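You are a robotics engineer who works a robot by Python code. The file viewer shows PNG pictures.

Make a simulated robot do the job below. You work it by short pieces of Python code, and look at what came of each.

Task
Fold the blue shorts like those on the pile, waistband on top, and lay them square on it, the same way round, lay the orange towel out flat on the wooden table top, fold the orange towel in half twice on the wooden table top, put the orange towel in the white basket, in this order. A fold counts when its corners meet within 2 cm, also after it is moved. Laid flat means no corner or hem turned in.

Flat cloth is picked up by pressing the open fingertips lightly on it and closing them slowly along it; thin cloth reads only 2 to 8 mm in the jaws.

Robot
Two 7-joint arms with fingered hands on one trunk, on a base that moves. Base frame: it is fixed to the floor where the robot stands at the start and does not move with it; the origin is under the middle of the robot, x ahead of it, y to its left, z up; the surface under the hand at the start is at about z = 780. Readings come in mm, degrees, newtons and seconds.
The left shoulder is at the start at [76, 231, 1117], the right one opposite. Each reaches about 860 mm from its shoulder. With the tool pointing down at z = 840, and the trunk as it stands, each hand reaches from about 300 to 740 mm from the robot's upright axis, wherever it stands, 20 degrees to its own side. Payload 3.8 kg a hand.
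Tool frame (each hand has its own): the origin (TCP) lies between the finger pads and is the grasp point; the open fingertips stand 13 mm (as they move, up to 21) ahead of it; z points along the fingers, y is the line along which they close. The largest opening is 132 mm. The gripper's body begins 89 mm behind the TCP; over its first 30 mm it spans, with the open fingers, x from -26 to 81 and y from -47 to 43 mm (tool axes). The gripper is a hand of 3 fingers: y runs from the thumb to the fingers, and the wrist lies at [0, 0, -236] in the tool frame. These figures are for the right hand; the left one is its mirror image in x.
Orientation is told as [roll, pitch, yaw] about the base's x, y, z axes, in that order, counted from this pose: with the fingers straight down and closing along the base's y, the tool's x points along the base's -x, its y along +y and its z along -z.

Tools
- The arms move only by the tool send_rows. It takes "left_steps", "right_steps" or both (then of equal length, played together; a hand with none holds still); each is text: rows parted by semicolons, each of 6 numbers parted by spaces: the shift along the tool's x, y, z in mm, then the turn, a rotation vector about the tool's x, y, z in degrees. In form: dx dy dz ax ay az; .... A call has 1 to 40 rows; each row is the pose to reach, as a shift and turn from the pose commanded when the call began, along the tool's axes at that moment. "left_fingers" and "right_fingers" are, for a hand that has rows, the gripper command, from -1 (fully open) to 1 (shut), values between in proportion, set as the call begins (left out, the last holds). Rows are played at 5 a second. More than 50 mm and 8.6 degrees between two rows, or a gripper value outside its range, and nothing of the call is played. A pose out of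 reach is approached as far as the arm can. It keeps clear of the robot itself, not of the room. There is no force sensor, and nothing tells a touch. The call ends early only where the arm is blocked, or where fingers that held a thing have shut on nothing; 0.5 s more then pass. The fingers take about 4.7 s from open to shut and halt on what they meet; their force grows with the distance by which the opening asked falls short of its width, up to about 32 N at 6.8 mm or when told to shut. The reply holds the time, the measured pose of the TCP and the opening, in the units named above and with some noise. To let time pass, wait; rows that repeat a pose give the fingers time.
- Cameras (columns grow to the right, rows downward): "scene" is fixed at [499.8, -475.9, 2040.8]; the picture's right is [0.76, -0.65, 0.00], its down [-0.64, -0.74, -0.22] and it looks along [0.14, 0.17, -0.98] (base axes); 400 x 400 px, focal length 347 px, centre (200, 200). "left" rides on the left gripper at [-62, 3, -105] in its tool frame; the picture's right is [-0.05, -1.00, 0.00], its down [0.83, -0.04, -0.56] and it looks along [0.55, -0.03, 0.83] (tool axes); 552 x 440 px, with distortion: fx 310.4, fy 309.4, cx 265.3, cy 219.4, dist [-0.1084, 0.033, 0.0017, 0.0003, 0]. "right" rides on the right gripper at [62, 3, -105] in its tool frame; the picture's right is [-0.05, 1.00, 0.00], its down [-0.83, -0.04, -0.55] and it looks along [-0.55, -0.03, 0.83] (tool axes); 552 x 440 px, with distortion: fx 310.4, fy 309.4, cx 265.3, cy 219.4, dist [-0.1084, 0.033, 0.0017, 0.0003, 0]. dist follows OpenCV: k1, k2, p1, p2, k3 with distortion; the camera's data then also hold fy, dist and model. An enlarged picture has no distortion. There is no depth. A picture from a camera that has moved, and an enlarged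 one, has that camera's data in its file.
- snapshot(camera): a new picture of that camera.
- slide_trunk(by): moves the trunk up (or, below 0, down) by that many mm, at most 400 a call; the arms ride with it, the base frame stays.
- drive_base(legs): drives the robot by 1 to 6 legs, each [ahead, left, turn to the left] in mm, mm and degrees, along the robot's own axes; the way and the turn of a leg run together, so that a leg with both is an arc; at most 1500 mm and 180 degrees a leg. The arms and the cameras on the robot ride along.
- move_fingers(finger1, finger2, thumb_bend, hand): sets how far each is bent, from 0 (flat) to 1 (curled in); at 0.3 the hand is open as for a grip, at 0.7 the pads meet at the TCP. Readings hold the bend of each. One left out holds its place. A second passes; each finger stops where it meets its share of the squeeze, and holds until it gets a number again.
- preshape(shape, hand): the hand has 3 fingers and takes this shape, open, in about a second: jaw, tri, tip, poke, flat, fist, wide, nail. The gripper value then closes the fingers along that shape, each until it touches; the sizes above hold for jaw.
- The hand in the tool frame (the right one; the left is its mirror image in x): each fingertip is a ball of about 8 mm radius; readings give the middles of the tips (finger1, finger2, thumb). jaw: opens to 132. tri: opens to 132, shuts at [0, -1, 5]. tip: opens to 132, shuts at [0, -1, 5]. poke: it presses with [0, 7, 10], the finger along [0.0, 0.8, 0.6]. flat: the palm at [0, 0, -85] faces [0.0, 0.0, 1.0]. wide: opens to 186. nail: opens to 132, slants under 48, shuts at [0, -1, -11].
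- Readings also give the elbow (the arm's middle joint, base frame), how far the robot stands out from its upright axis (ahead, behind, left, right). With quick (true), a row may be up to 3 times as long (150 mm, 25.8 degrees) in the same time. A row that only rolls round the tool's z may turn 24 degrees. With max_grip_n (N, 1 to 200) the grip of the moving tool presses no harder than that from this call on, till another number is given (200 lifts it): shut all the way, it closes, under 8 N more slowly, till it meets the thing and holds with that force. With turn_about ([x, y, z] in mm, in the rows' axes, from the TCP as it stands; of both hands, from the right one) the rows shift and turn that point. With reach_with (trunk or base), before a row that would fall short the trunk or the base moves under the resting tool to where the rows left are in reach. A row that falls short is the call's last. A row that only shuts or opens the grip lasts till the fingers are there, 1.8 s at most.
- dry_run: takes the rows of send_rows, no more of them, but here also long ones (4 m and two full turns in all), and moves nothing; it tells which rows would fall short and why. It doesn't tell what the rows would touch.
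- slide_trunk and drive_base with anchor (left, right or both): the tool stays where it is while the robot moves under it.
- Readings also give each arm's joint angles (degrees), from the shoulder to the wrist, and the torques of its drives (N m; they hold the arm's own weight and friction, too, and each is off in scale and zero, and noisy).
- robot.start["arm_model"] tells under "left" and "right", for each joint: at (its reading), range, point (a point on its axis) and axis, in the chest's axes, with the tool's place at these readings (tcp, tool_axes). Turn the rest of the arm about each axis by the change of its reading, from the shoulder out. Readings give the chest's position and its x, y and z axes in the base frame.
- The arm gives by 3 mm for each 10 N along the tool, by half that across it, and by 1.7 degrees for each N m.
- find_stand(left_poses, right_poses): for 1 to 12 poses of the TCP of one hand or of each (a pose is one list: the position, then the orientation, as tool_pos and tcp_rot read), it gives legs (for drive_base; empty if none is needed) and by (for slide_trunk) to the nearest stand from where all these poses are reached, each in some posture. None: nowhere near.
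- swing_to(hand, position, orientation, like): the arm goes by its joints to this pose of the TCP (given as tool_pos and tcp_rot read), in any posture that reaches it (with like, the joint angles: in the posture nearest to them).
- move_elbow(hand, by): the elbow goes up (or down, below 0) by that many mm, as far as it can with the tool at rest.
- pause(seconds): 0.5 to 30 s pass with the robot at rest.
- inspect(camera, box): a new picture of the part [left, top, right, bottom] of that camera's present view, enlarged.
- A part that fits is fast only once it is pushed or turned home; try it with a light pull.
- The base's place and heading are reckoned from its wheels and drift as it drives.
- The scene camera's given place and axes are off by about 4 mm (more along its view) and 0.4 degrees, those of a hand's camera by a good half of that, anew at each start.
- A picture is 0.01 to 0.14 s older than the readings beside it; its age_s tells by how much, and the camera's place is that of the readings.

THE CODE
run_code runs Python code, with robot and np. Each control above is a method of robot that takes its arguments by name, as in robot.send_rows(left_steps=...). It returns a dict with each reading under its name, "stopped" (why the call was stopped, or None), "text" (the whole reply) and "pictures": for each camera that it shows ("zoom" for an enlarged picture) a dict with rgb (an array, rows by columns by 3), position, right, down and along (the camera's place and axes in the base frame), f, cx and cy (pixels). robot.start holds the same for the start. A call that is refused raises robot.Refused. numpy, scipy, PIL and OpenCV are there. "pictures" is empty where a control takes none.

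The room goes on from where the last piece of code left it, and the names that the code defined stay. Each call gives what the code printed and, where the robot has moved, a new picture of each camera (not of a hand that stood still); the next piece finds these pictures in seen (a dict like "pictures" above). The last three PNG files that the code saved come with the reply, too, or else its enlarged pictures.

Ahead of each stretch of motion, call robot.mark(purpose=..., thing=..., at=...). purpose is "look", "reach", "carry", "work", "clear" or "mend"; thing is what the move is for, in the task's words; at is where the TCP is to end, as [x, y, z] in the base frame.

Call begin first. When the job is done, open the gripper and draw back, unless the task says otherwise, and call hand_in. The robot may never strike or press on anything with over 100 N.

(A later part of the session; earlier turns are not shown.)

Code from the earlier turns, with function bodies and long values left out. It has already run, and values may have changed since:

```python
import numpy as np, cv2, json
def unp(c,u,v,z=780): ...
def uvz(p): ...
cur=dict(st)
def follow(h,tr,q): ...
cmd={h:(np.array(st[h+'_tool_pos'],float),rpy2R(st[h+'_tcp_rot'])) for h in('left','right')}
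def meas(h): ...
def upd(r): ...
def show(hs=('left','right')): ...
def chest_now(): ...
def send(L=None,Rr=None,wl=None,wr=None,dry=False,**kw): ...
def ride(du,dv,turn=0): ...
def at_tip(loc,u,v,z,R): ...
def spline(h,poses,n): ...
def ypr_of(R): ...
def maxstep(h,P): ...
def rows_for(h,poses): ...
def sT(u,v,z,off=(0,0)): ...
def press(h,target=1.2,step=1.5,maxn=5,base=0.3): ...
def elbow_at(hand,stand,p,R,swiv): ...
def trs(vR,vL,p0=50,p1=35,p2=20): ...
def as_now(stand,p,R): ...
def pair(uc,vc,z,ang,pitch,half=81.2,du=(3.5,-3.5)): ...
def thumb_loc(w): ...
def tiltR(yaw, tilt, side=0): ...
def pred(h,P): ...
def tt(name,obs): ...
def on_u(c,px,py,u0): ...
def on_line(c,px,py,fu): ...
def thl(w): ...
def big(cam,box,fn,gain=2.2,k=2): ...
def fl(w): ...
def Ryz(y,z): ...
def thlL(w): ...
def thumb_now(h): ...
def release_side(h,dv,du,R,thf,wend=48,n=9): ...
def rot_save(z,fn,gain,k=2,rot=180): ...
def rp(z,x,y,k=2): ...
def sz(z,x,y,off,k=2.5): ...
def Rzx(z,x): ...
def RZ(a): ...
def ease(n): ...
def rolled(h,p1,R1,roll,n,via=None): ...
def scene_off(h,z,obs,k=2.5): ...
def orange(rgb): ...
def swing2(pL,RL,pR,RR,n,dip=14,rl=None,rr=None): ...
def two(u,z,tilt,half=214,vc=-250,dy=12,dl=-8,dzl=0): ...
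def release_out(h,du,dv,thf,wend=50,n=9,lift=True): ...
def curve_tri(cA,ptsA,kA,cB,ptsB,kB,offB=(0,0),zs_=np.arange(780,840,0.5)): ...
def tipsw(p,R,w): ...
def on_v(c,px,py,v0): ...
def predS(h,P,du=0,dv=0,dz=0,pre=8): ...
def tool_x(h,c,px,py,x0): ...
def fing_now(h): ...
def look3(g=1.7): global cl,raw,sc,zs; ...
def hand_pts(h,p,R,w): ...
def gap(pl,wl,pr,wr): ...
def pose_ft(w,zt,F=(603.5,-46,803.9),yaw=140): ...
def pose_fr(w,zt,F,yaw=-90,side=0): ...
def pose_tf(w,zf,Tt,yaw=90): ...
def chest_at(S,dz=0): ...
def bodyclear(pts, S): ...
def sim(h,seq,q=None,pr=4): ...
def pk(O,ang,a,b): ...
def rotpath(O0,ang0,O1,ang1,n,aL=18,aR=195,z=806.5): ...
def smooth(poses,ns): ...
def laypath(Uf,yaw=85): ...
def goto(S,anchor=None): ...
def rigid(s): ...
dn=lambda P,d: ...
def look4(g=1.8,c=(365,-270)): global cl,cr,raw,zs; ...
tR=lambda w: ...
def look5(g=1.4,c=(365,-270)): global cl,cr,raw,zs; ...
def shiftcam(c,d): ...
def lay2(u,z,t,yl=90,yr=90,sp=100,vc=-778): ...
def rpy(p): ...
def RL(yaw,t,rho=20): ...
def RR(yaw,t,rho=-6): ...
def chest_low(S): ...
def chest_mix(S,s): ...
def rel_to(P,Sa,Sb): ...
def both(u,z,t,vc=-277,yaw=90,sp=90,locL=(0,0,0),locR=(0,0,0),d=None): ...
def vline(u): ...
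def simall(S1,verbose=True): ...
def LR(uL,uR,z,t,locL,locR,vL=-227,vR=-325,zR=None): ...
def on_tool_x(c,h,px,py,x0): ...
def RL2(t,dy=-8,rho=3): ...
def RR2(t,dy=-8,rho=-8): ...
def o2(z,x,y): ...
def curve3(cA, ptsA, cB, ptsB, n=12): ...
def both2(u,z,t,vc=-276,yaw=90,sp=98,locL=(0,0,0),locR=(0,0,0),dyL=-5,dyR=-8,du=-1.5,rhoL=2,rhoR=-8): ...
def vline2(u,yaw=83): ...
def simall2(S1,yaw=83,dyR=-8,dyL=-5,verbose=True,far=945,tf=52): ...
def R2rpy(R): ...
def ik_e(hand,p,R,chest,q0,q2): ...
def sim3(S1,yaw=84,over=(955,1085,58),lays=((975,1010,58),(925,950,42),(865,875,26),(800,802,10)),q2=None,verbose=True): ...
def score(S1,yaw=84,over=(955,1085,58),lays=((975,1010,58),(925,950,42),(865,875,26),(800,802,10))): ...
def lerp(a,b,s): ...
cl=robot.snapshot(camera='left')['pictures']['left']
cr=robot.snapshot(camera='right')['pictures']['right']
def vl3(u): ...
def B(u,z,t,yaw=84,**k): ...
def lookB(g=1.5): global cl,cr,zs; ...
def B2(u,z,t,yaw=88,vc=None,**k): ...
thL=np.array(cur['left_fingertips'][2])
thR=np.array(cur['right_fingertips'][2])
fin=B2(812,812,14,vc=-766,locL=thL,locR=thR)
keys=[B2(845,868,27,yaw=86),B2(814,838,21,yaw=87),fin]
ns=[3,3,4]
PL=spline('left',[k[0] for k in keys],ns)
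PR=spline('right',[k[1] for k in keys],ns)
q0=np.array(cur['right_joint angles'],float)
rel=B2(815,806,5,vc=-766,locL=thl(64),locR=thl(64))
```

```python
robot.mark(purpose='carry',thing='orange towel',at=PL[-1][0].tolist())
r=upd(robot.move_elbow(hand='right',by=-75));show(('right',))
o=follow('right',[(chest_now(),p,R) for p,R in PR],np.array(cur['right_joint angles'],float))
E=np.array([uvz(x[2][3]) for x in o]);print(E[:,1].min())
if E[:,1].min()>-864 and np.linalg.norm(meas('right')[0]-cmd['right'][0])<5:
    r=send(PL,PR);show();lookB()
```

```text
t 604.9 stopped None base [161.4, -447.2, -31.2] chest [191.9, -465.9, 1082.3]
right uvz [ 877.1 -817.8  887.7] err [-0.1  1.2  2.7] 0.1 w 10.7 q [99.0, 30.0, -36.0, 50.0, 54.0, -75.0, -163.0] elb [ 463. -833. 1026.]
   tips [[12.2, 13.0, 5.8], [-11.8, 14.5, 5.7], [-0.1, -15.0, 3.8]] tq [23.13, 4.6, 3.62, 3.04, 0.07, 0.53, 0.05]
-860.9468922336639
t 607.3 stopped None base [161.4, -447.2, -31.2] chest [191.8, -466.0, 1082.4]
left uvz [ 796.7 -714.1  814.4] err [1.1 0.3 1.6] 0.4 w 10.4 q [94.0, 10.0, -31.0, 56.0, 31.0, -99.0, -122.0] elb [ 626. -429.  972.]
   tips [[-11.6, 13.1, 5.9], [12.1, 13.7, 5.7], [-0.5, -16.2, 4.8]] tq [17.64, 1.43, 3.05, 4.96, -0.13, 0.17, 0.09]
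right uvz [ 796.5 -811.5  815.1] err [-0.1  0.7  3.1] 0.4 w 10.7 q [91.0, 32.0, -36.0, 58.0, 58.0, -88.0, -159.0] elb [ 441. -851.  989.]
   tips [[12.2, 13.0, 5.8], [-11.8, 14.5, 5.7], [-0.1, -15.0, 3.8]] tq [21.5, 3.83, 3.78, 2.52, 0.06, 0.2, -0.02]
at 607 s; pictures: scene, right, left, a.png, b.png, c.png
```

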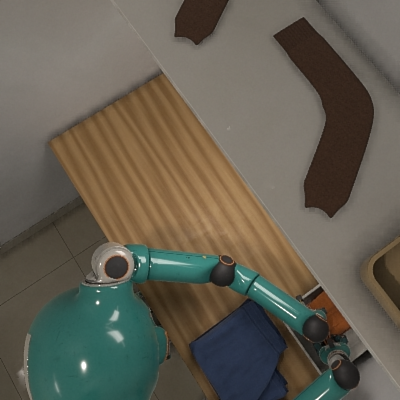

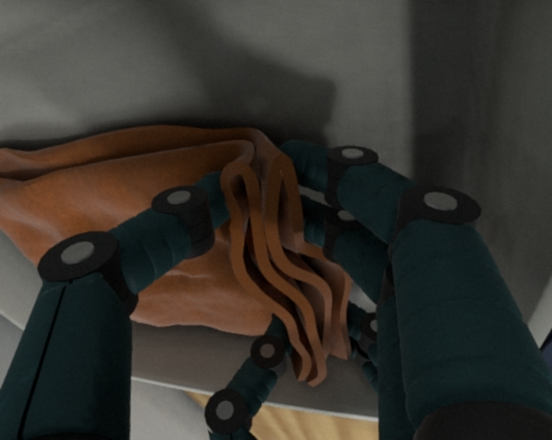

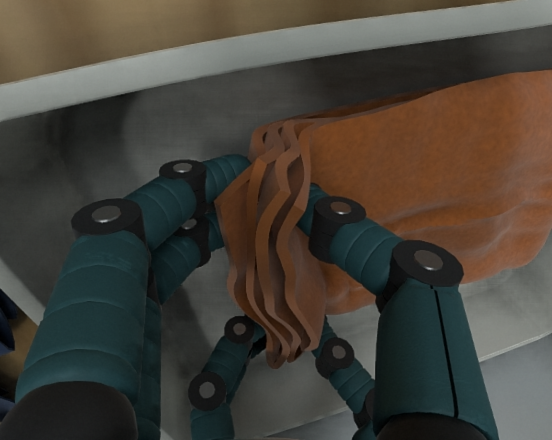

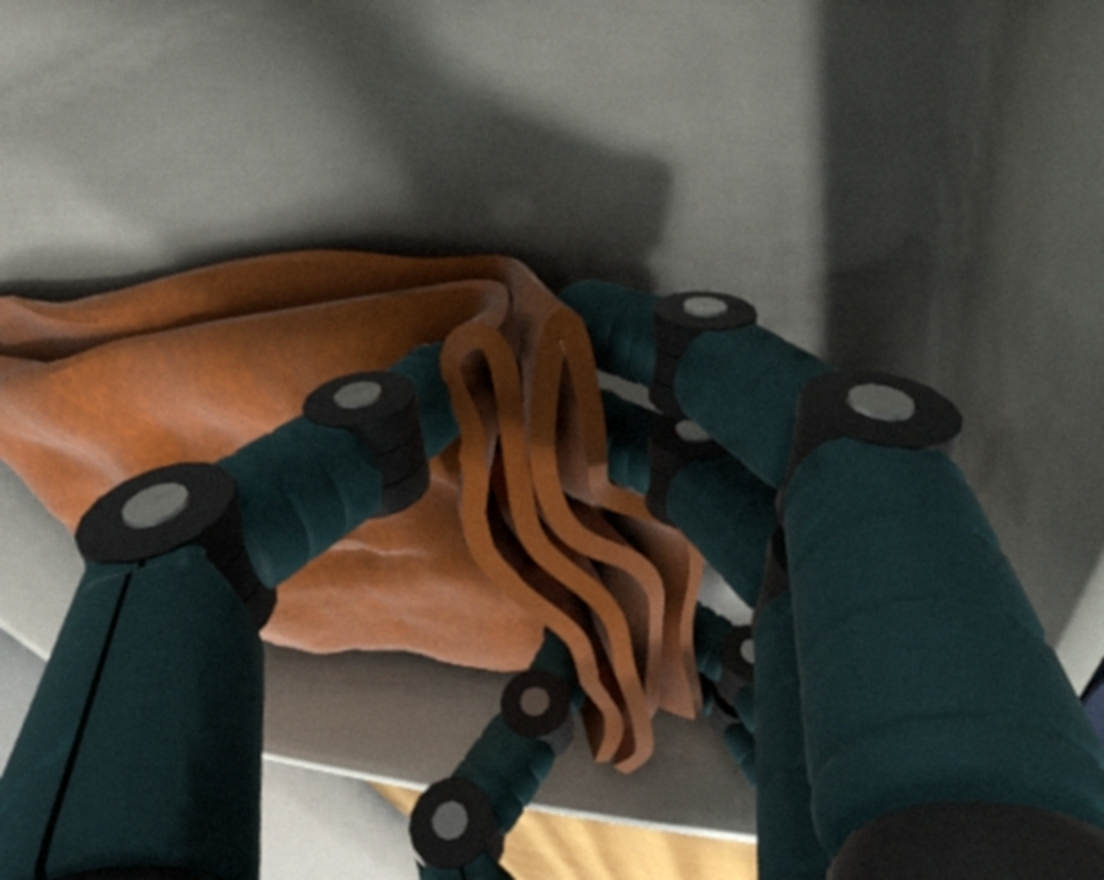

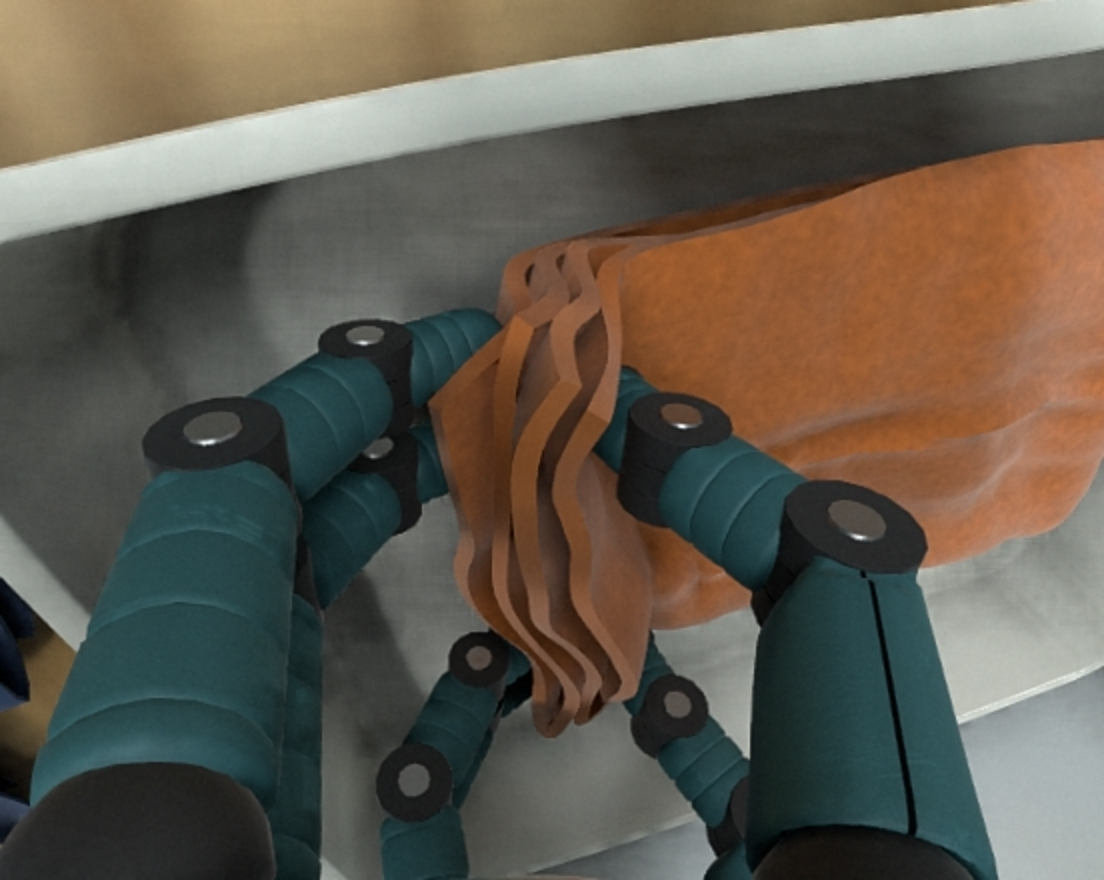

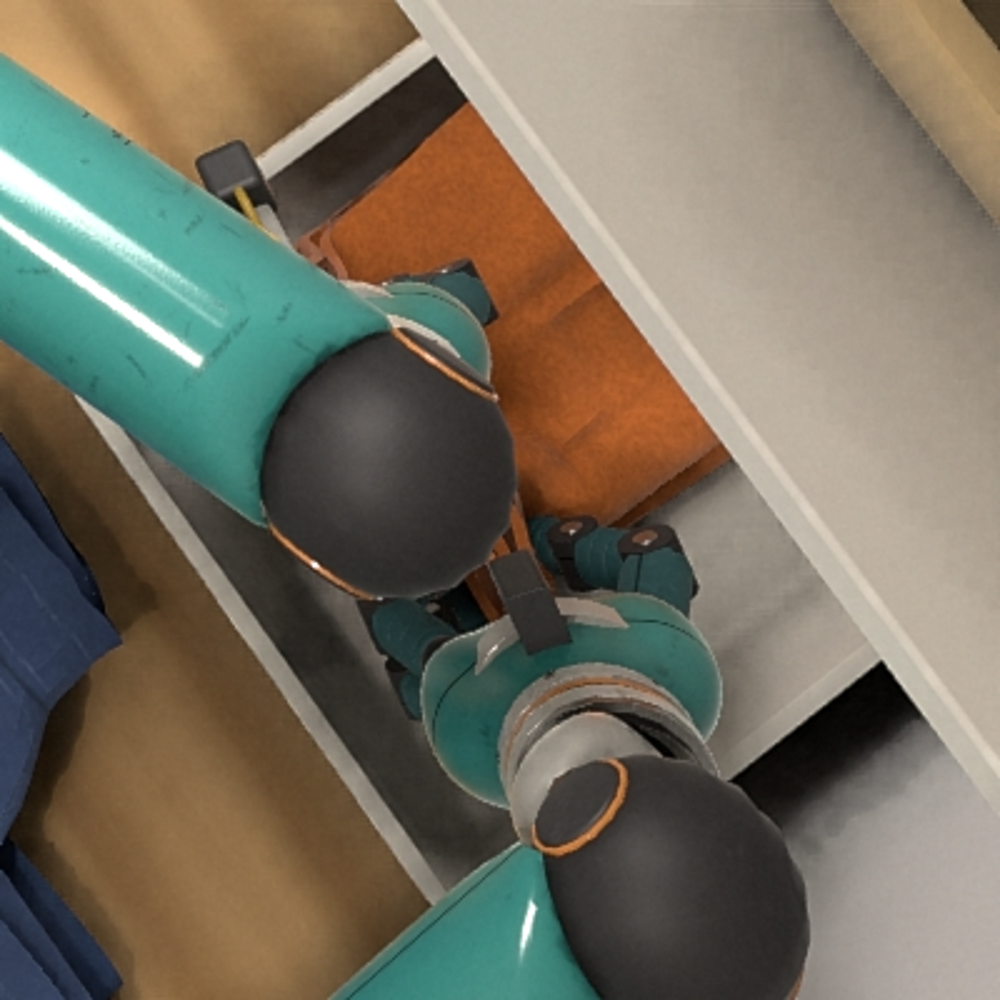

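```python
for z in (826,832,838):
    print(z,'left rim outer: Lcam',[uvz(unp(cl,x/2,y/2,z)).round().tolist()[:2] for x,y in ((2,170),(400,87),(1000,4))],'Rcam',[uvz(unp(cr,x/2,y/2,z)).round().tolist()[:2] for x,y in ((380,783),(700,836))])
    print('   near rim: Lcam outer/inner',[uvz(unp(cl,x/2,y/2,z)).round().tolist()[:2] for x,y in ((2,578),(72,650),(2,520),(85,612))],'Rcam inner/outer',[uvz(unp(cr,x/2,y/2,z)).round().tolist()[:2] for x,y in ((1100,560),(1058,650),(1100,665))])
print('near floor edge',[uvz(unp(cr,x/2,y/2,784)).round().tolist()[:2] for x,y in ((990,20),(950,200),(940,330))],[uvz(unp(cl,x/2,y/2,784)).round().tolist()[:2] for x,y in ((110,260),(150,350))])
for h in cmd:
    p,R=meas(h);print(h,[uvz(p+R@np.array(t)).round(1).tolist() for t in cur[h+'_fingertips']])
zl=big('left',[190,100,350,228],'b.png',gain=2.2,k=2)
zr=big('right',[200,100,380,244],'a.png',gain=2.4,k=2)
zr3=big('right',[400,0,552,200],'c.png',gain=2.4,k=2)
```

```text
826 left rim outer: Lcam [[735.0, -654.0], [784.0, -654.0], [873.0, -654.0]] Rcam [[932.0, -604.0], [784.0, -602.0]]
   near rim: Lcam outer/inner [[698.0, -714.0], [697.0, -736.0], [705.0, -702.0], [705.0, -727.0]] Rcam inner/outer [[698.0, -777.0], [698.0, -748.0], [689.0, -743.0]]
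832 left rim outer: Lcam [[738.0, -653.0], [783.0, -653.0], [867.0, -653.0]] Rcam [[919.0, -625.0], [781.0, -623.0]]
   near rim: Lcam outer/inner [[703.0, -709.0], [703.0, -729.0], [711.0, -698.0], [710.0, -721.0]] Rcam inner/outer [[703.0, -785.0], [702.0, -758.0], [694.0, -753.0]]
838 left rim outer: Lcam [[742.0, -652.0], [783.0, -652.0], [860.0, -653.0]] Rcam [[905.0, -645.0], [779.0, -643.0]]
   near rim: Lcam outer/inner [[709.0, -704.0], [709.0, -723.0], [716.0, -694.0], [716.0, -715.0]] Rcam inner/outer [[707.0, -792.0], [706.0, -767.0], [699.0, -763.0]]
near floor edge [[715.0, -857.0], [718.0, -828.0], [717.0, -800.0]] [[724.0, -677.0], [722.0, -697.0]]
left [[787.7, -700.9, 805.0], [782.7, -724.1, 805.9], [813.3, -716.8, 813.8]]
right [[783.3, -819.9, 804.8], [786.6, -796.3, 807.7], [811.7, -814.4, 815.0]]
at 607 s; pictures: b.png, a.png, c.png
```

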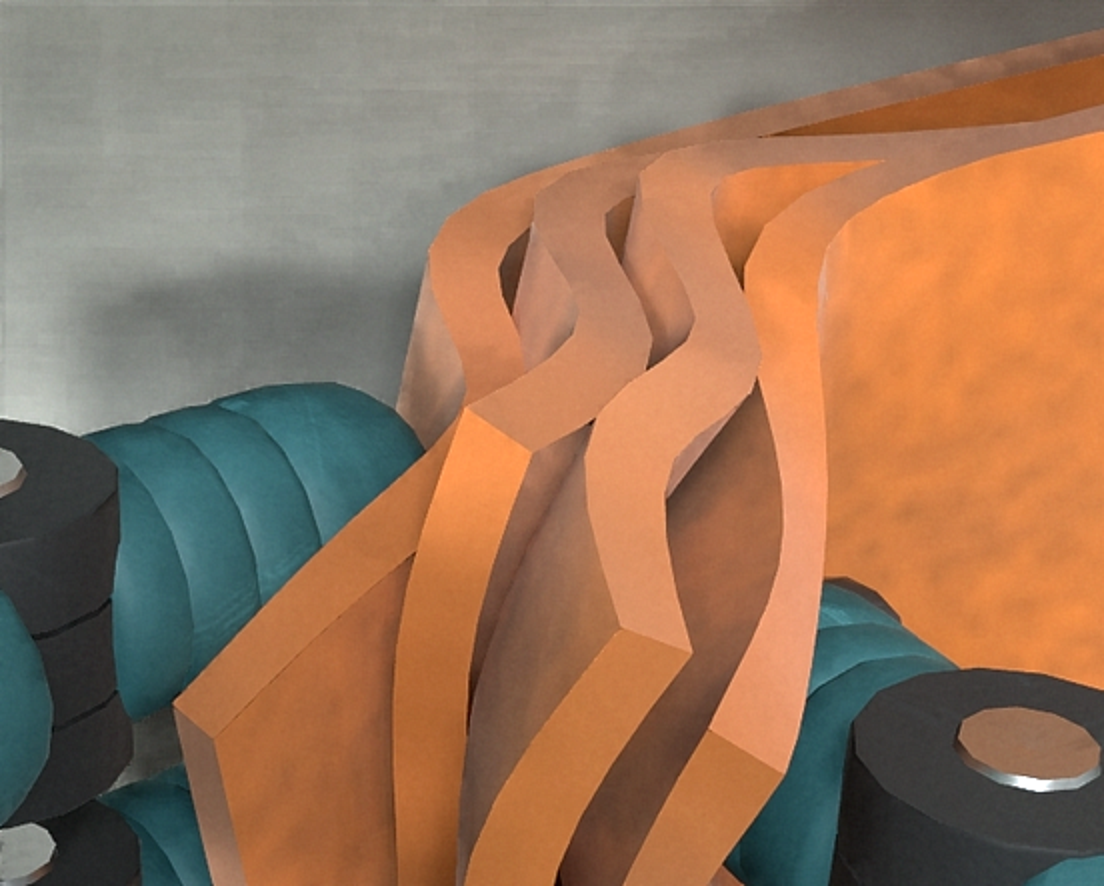

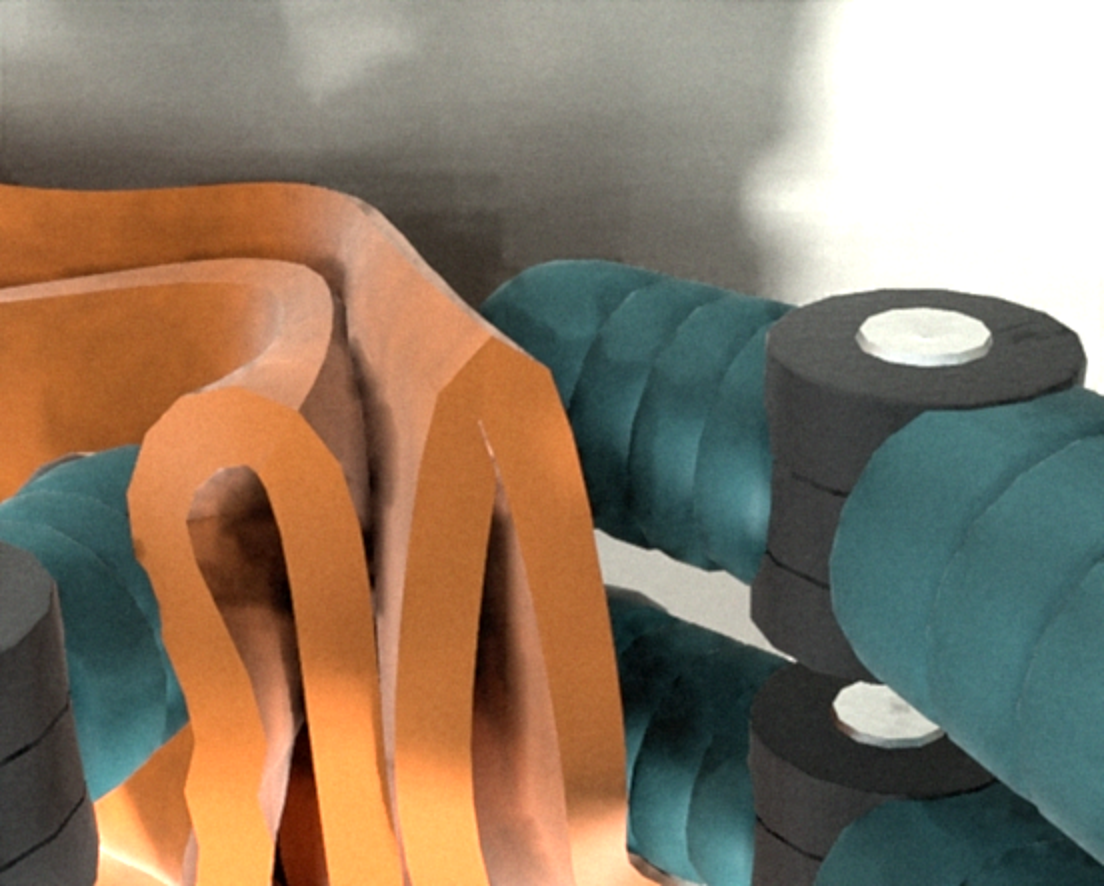

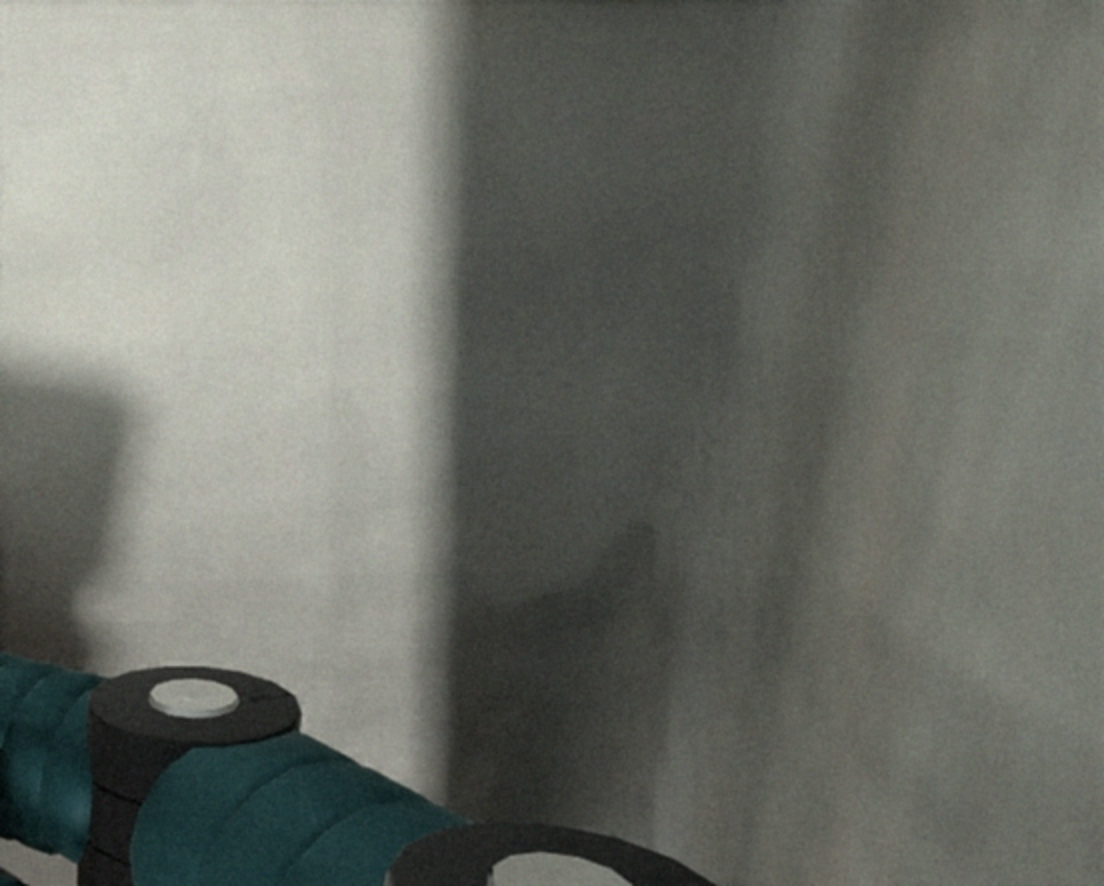

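```python
def errs():
    return {h:(uvz(meas(h)[0])-uvz(cmd[h][0])).round(1).tolist() for h in cmd}
def tips():
    for h in cmd:
        p,R=meas(h);print(h,[uvz(p+R@np.array(t)).round(1).tolist() for t in cur[h+'_fingertips']])
RLb=lambda t,yaw=80: RL(yaw,t,2)
RRb=lambda t,yaw=77: RR(yaw,t,-8)
pl=at_tip(thL,816,-717,805.3,RLb(10));pr=at_tip(thR,814.5,-815,803.9,RRb(10))
PL=spline('left',[pl],[3]);PR=spline('right',[pr],[3])
robot.mark(purpose='carry',thing='orange towel',at=pl[0].tolist())
r=send(PL,PR);show();tips()
zl=big('left',[190,100,350,228],'b.png',gain=2.2,k=2)
zr=big('right',[200,100,380,244],'a.png',gain=2.4,k=2)
```

```text
t 608.4 stopped None base [161.4, -447.1, -31.2] chest [191.5, -465.7, 1082.4]
left uvz [ 800.  -713.7  808.9] err [0.6 0.7 1.7] 0.3 w 10.6 q [96.0, 9.0, -29.0, 48.0, 33.0, -98.0, -126.0] elb [ 624. -437.  985.]
   tips [[-11.6, 13.1, 5.9], [12.1, 13.7, 5.7], [-0.7, -16.9, 3.7]] tq [16.74, 2.65, 2.77, 5.29, -0.23, -0.02, 0.01]
right uvz [ 798.9 -811.2  808.8] err [-0.5  1.   3.8] 0.2 w 10.7 q [94.0, 29.0, -36.0, 48.0, 59.0, -89.0, -162.0] elb [ 455. -835. 1001.]
   tips [[12.2, 13.0, 5.8], [-11.8, 14.5, 5.7], [-0.1, -15.0, 3.8]] tq [20.28, 4.32, 3.01, 2.76, 0.01, 0.31, 0.04]
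left [[790.4, -700.5, 800.4], [785.5, -723.6, 801.3], [817.2, -716.2, 808.3]]
right [[785.1, -819.5, 799.2], [788.5, -795.9, 802.4], [814.0, -814.1, 807.7]]
at 608 s; pictures: scene, right, left, b.png, a.png
```

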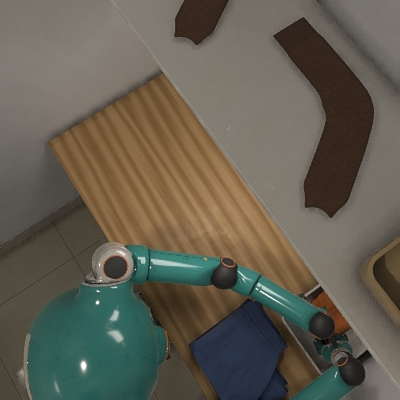

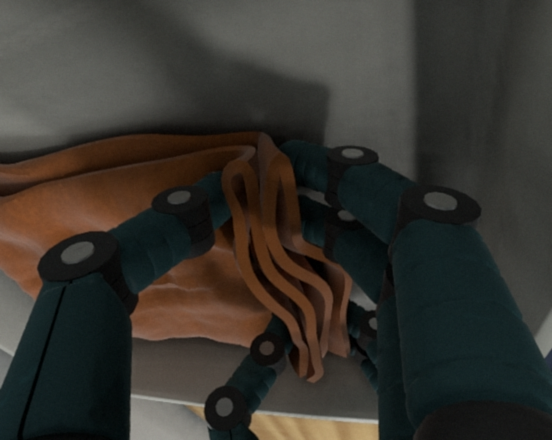

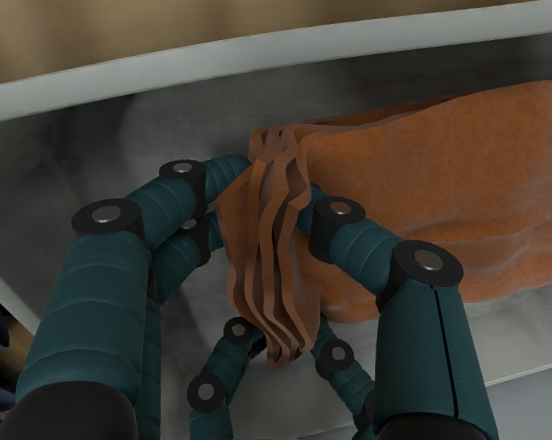

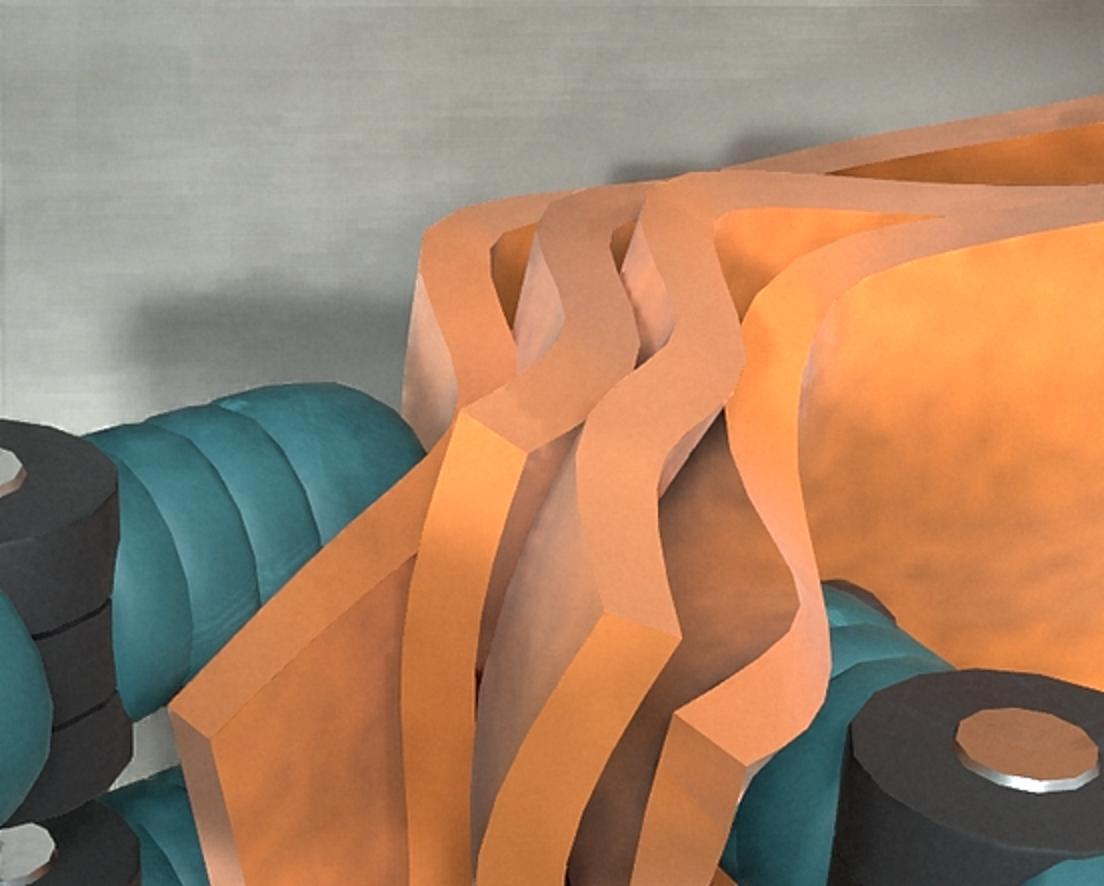

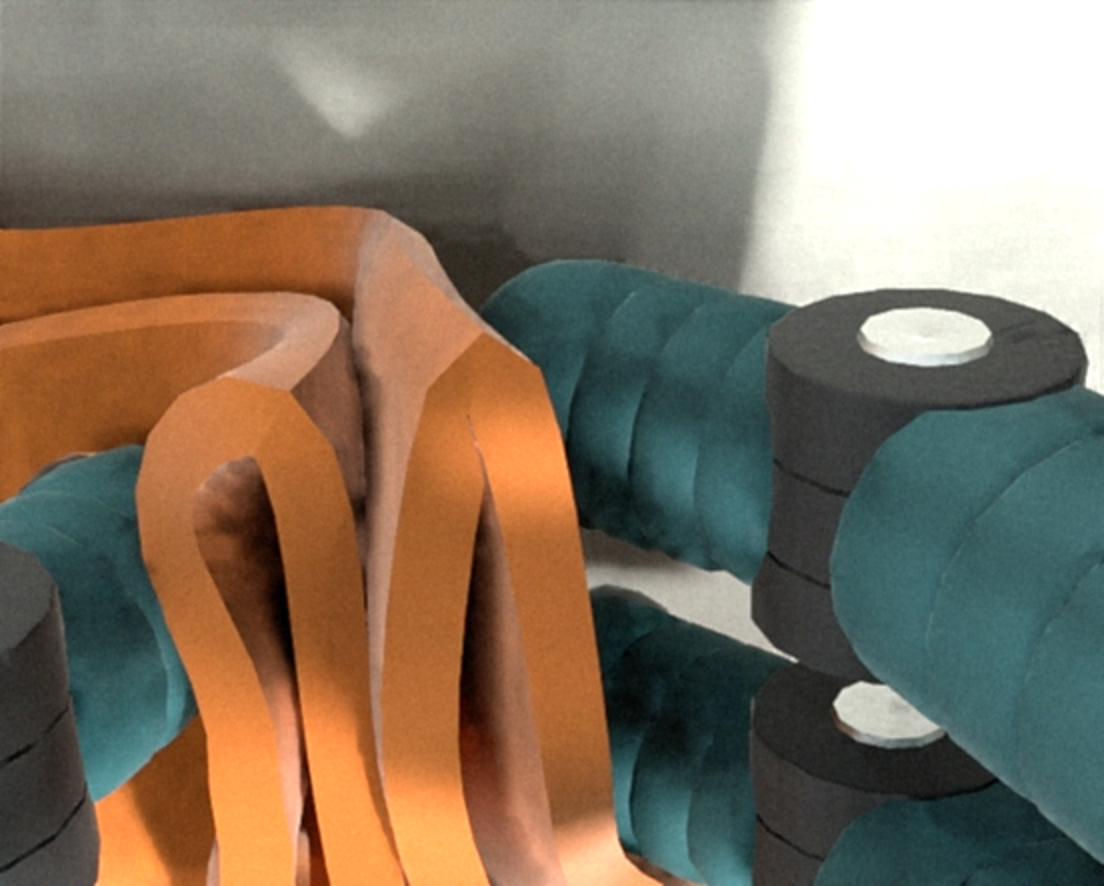

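```python
tL=thumb_now('left');tR=thumb_now('right');print(tL,tR)
PL=[];PR=[]
for kk in range(1,9):
    w=min(52,12.5+5.6*kk);t=10-4*min(1,kk/7)
    locL=np.array([0.0,-max(16.9,w/2+8.8),4.0]);locR=np.array([0.0,-max(15,w/2+8.8),4.0])
    dz=min(1,kk/3)
    PL.append(at_tip(locL,tL[0],tL[1],tL[2]-1.0*dz,RLb(t)));PR.append(at_tip(locR,tR[0],tR[1],tR[2]-0.5*dz,RRb(t)))
print(tipsw(*PL[-1],52),tipsw(*PR[-1],52),gap(PL[-1],52,PR[-1],52))
pred('right',PR[::3]+[PR[-1]])
robot.mark(purpose='clear',thing='orange towel',at=PL[-1][0].tolist())
r=send(PL,PR,wl=52,wr=52);show();tips();lookB()
```

```text
[ 816.5334643  -716.85212088  806.49730848] [ 814.5 -815.   803.9]
(array([ 816.49165556, -717.26130345,  805.21301699]), array([ 749.71701907, -705.09892913,  797.56288159])) (array([ 814.45621475, -815.35356767,  803.04918274]), array([ 748.42082184, -799.63015253,  795.47283134])) -9.6
right [ 797. -811.  805.] [  94.   29.  -37.   48.   59.  -89. -163.] 0.0 elb [ 455. -834. 1000.]
right [ 789. -810.  804.] [  94.   29.  -37.   49.   60.  -91. -162.] 0.0 elb [ 454. -835.  999.]
right [ 780. -808.  804.] [  94.   29.  -37.   50.   60.  -93. -162.] 0.0 elb [ 453. -837.  998.]
right [ 780. -808.  804.] [  94.   29.  -37.   50.   60.  -93. -162.] 0.0 elb [ 453. -837.  998.]
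right [ 780. -808.  804.] [  94.   29.  -37.   50.   60.  -93. -162.] 0.0 elb [ 453. -837.  998.]
t 611.0 stopped None base [161.4, -447.1, -31.2] chest [191.8, -465.8, 1082.4]
left uvz [ 783.5 -709.7  807.3] err [1.4 1.  1.5] 0.3 w 49.9 q [96.0, 9.0, -28.0, 49.0, 35.0, -101.0, -125.0] elb [ 624. -437.  982.]
   tips [[-11.9, 34.2, 6.3], [12.8, 33.4, 5.8], [-0.4, -35.3, 3.8]] tq [17.68, 1.55, 2.63, 5.28, 0.09, -0.03, 0.09]
right uvz [ 780.1 -806.7  806.2] err [-0.1  1.   2.5] 0.3 w 51.3 q [94.0, 30.0, -36.0, 51.0, 60.0, -93.0, -161.0] elb [ 452. -838.  997.]
   tips [[12.8, 33.9, 6.4], [-12.3, 34.3, 5.1], [-0.1, -33.9, 3.2]] tq [21.54, 3.91, 3.22, 2.37, 0.08, 0.11, -0.01]
left [[752.8, -692.4, 796.9], [749.1, -716.8, 798.3], [818.5, -715.6, 807.4]]
right [[745.5, -810.6, 794.5], [750.2, -786.4, 799.2], [813.4, -814.0, 806.7]]
at 611 s; pictures: scene, right, left, a.png, b.png, c.png
```

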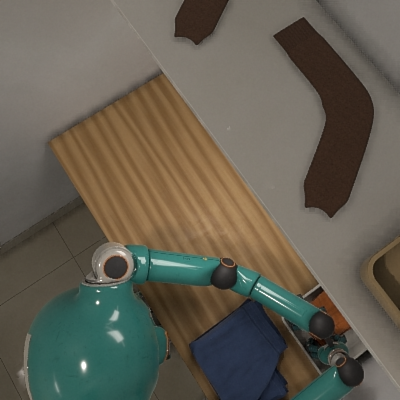

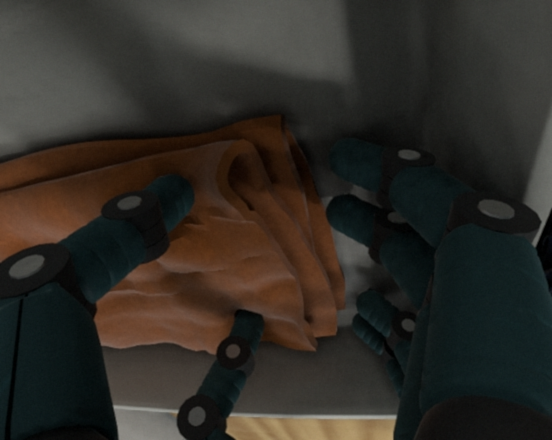

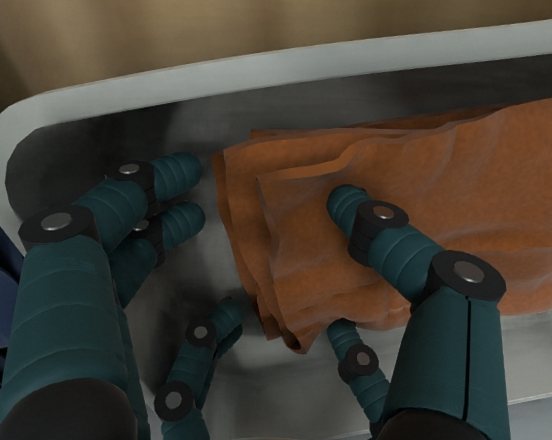

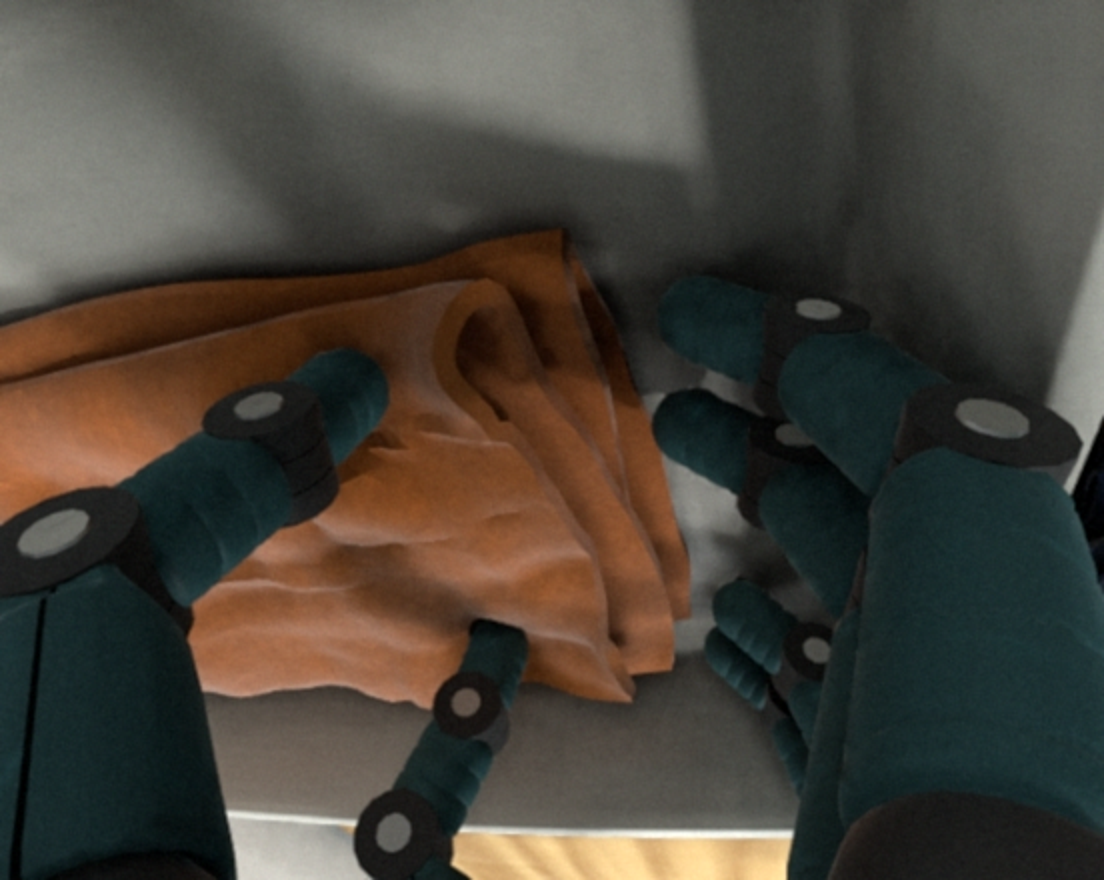

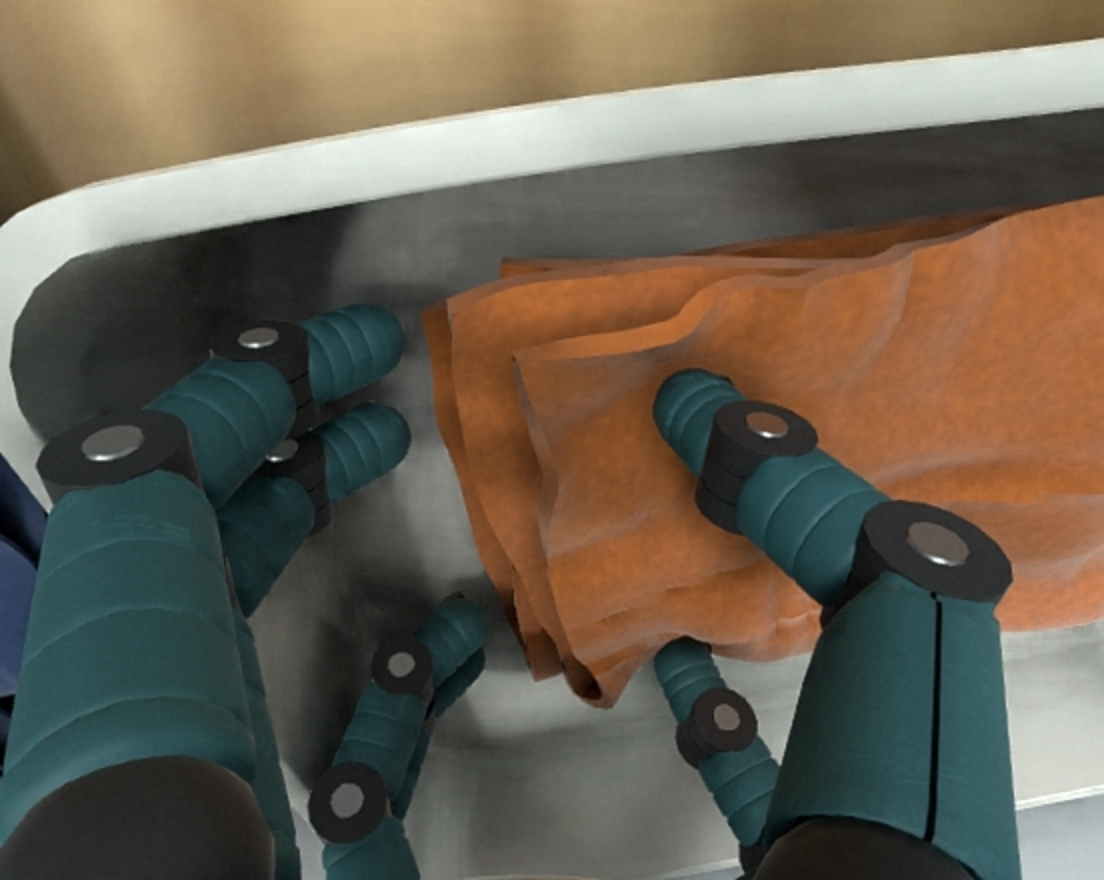

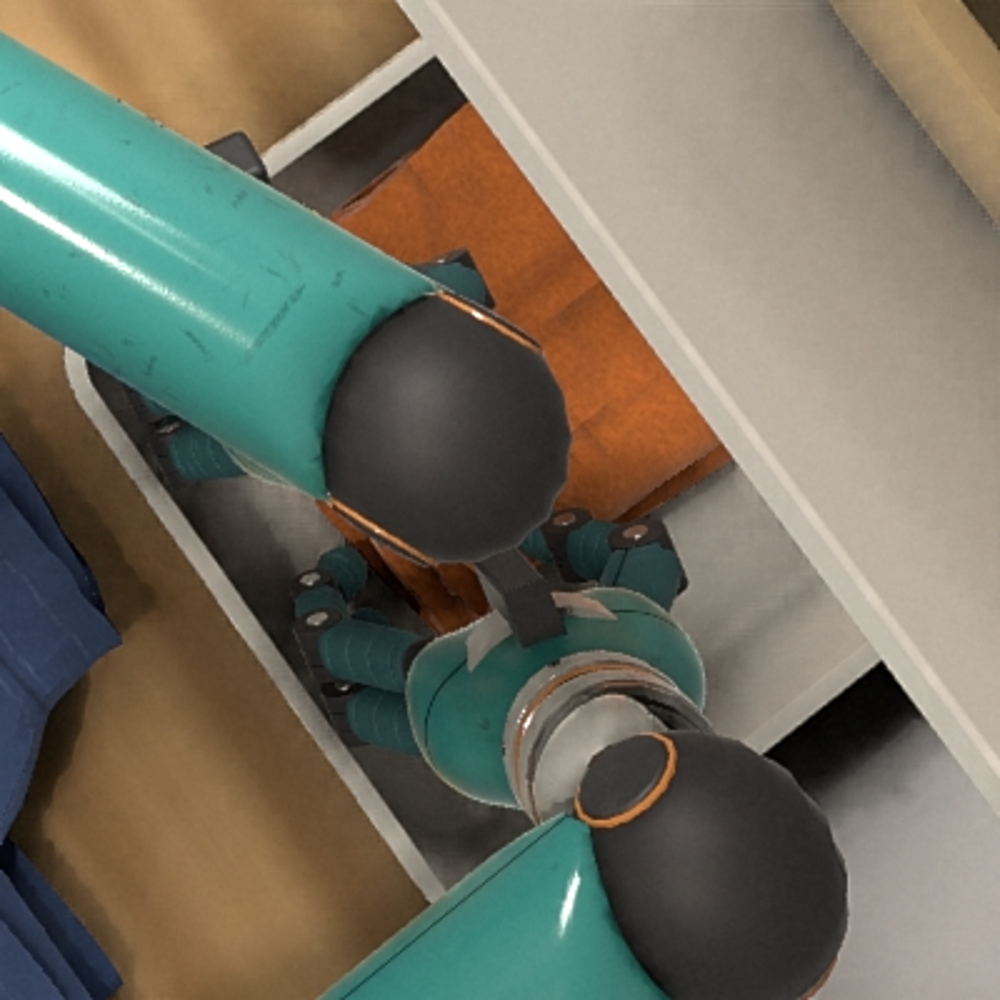

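```python
zl=big('left',[190,110,310,206],'b.png',gain=2.4,k=2)
zr=big('right',[275,285,375,365],'a.png',gain=2.8,k=2)
```

```text
at 611 s; pictures: b.png, a.png
```

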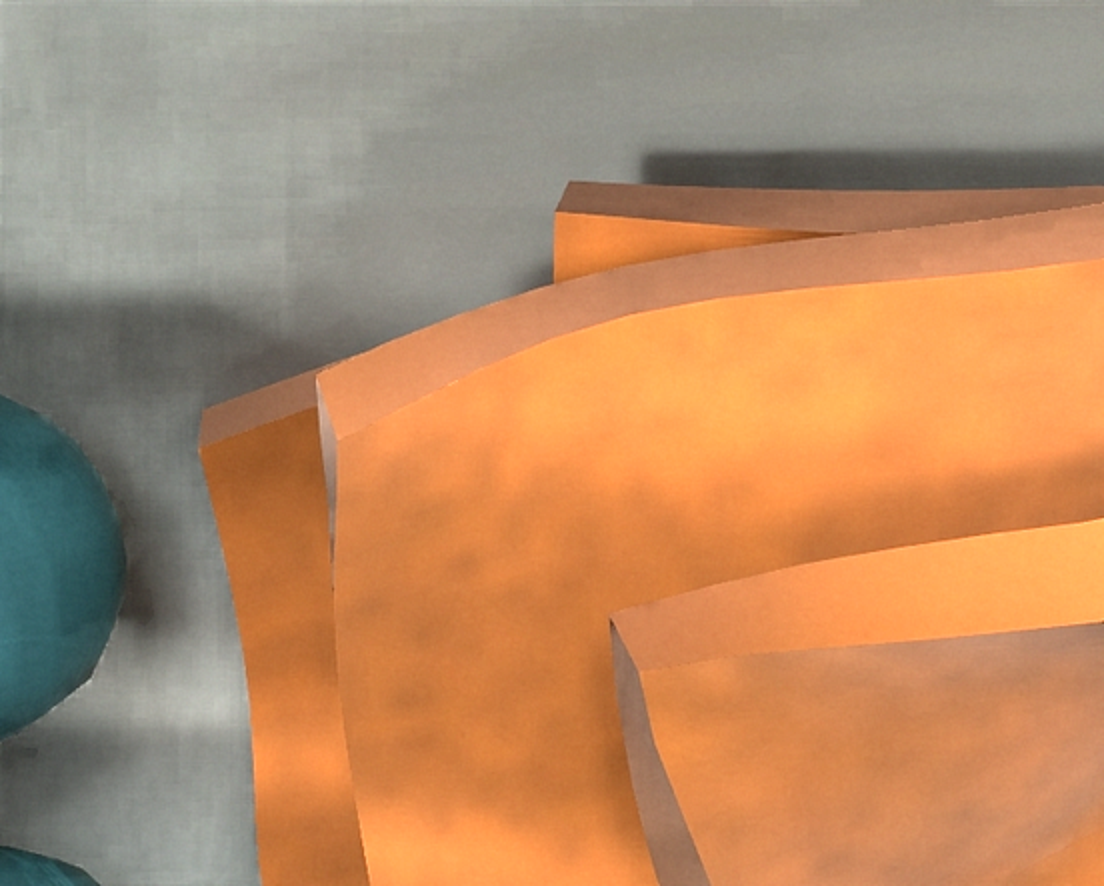

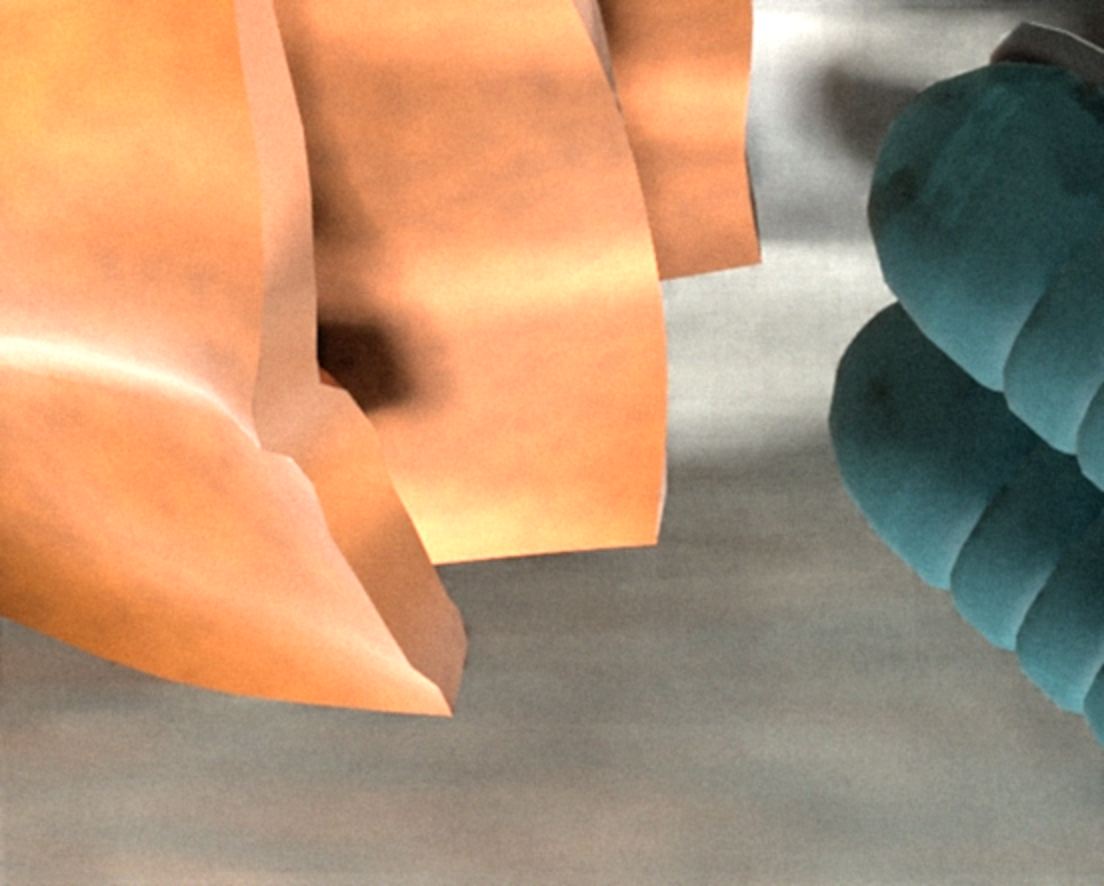

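```python
zl2=big('left',[235,290,335,370],'b.png',gain=2.4,k=2)
zr2=big('right',[195,100,335,212],'a.png',gain=2.8,k=2)
```

```text
at 611 s; pictures: b.png, a.png
```

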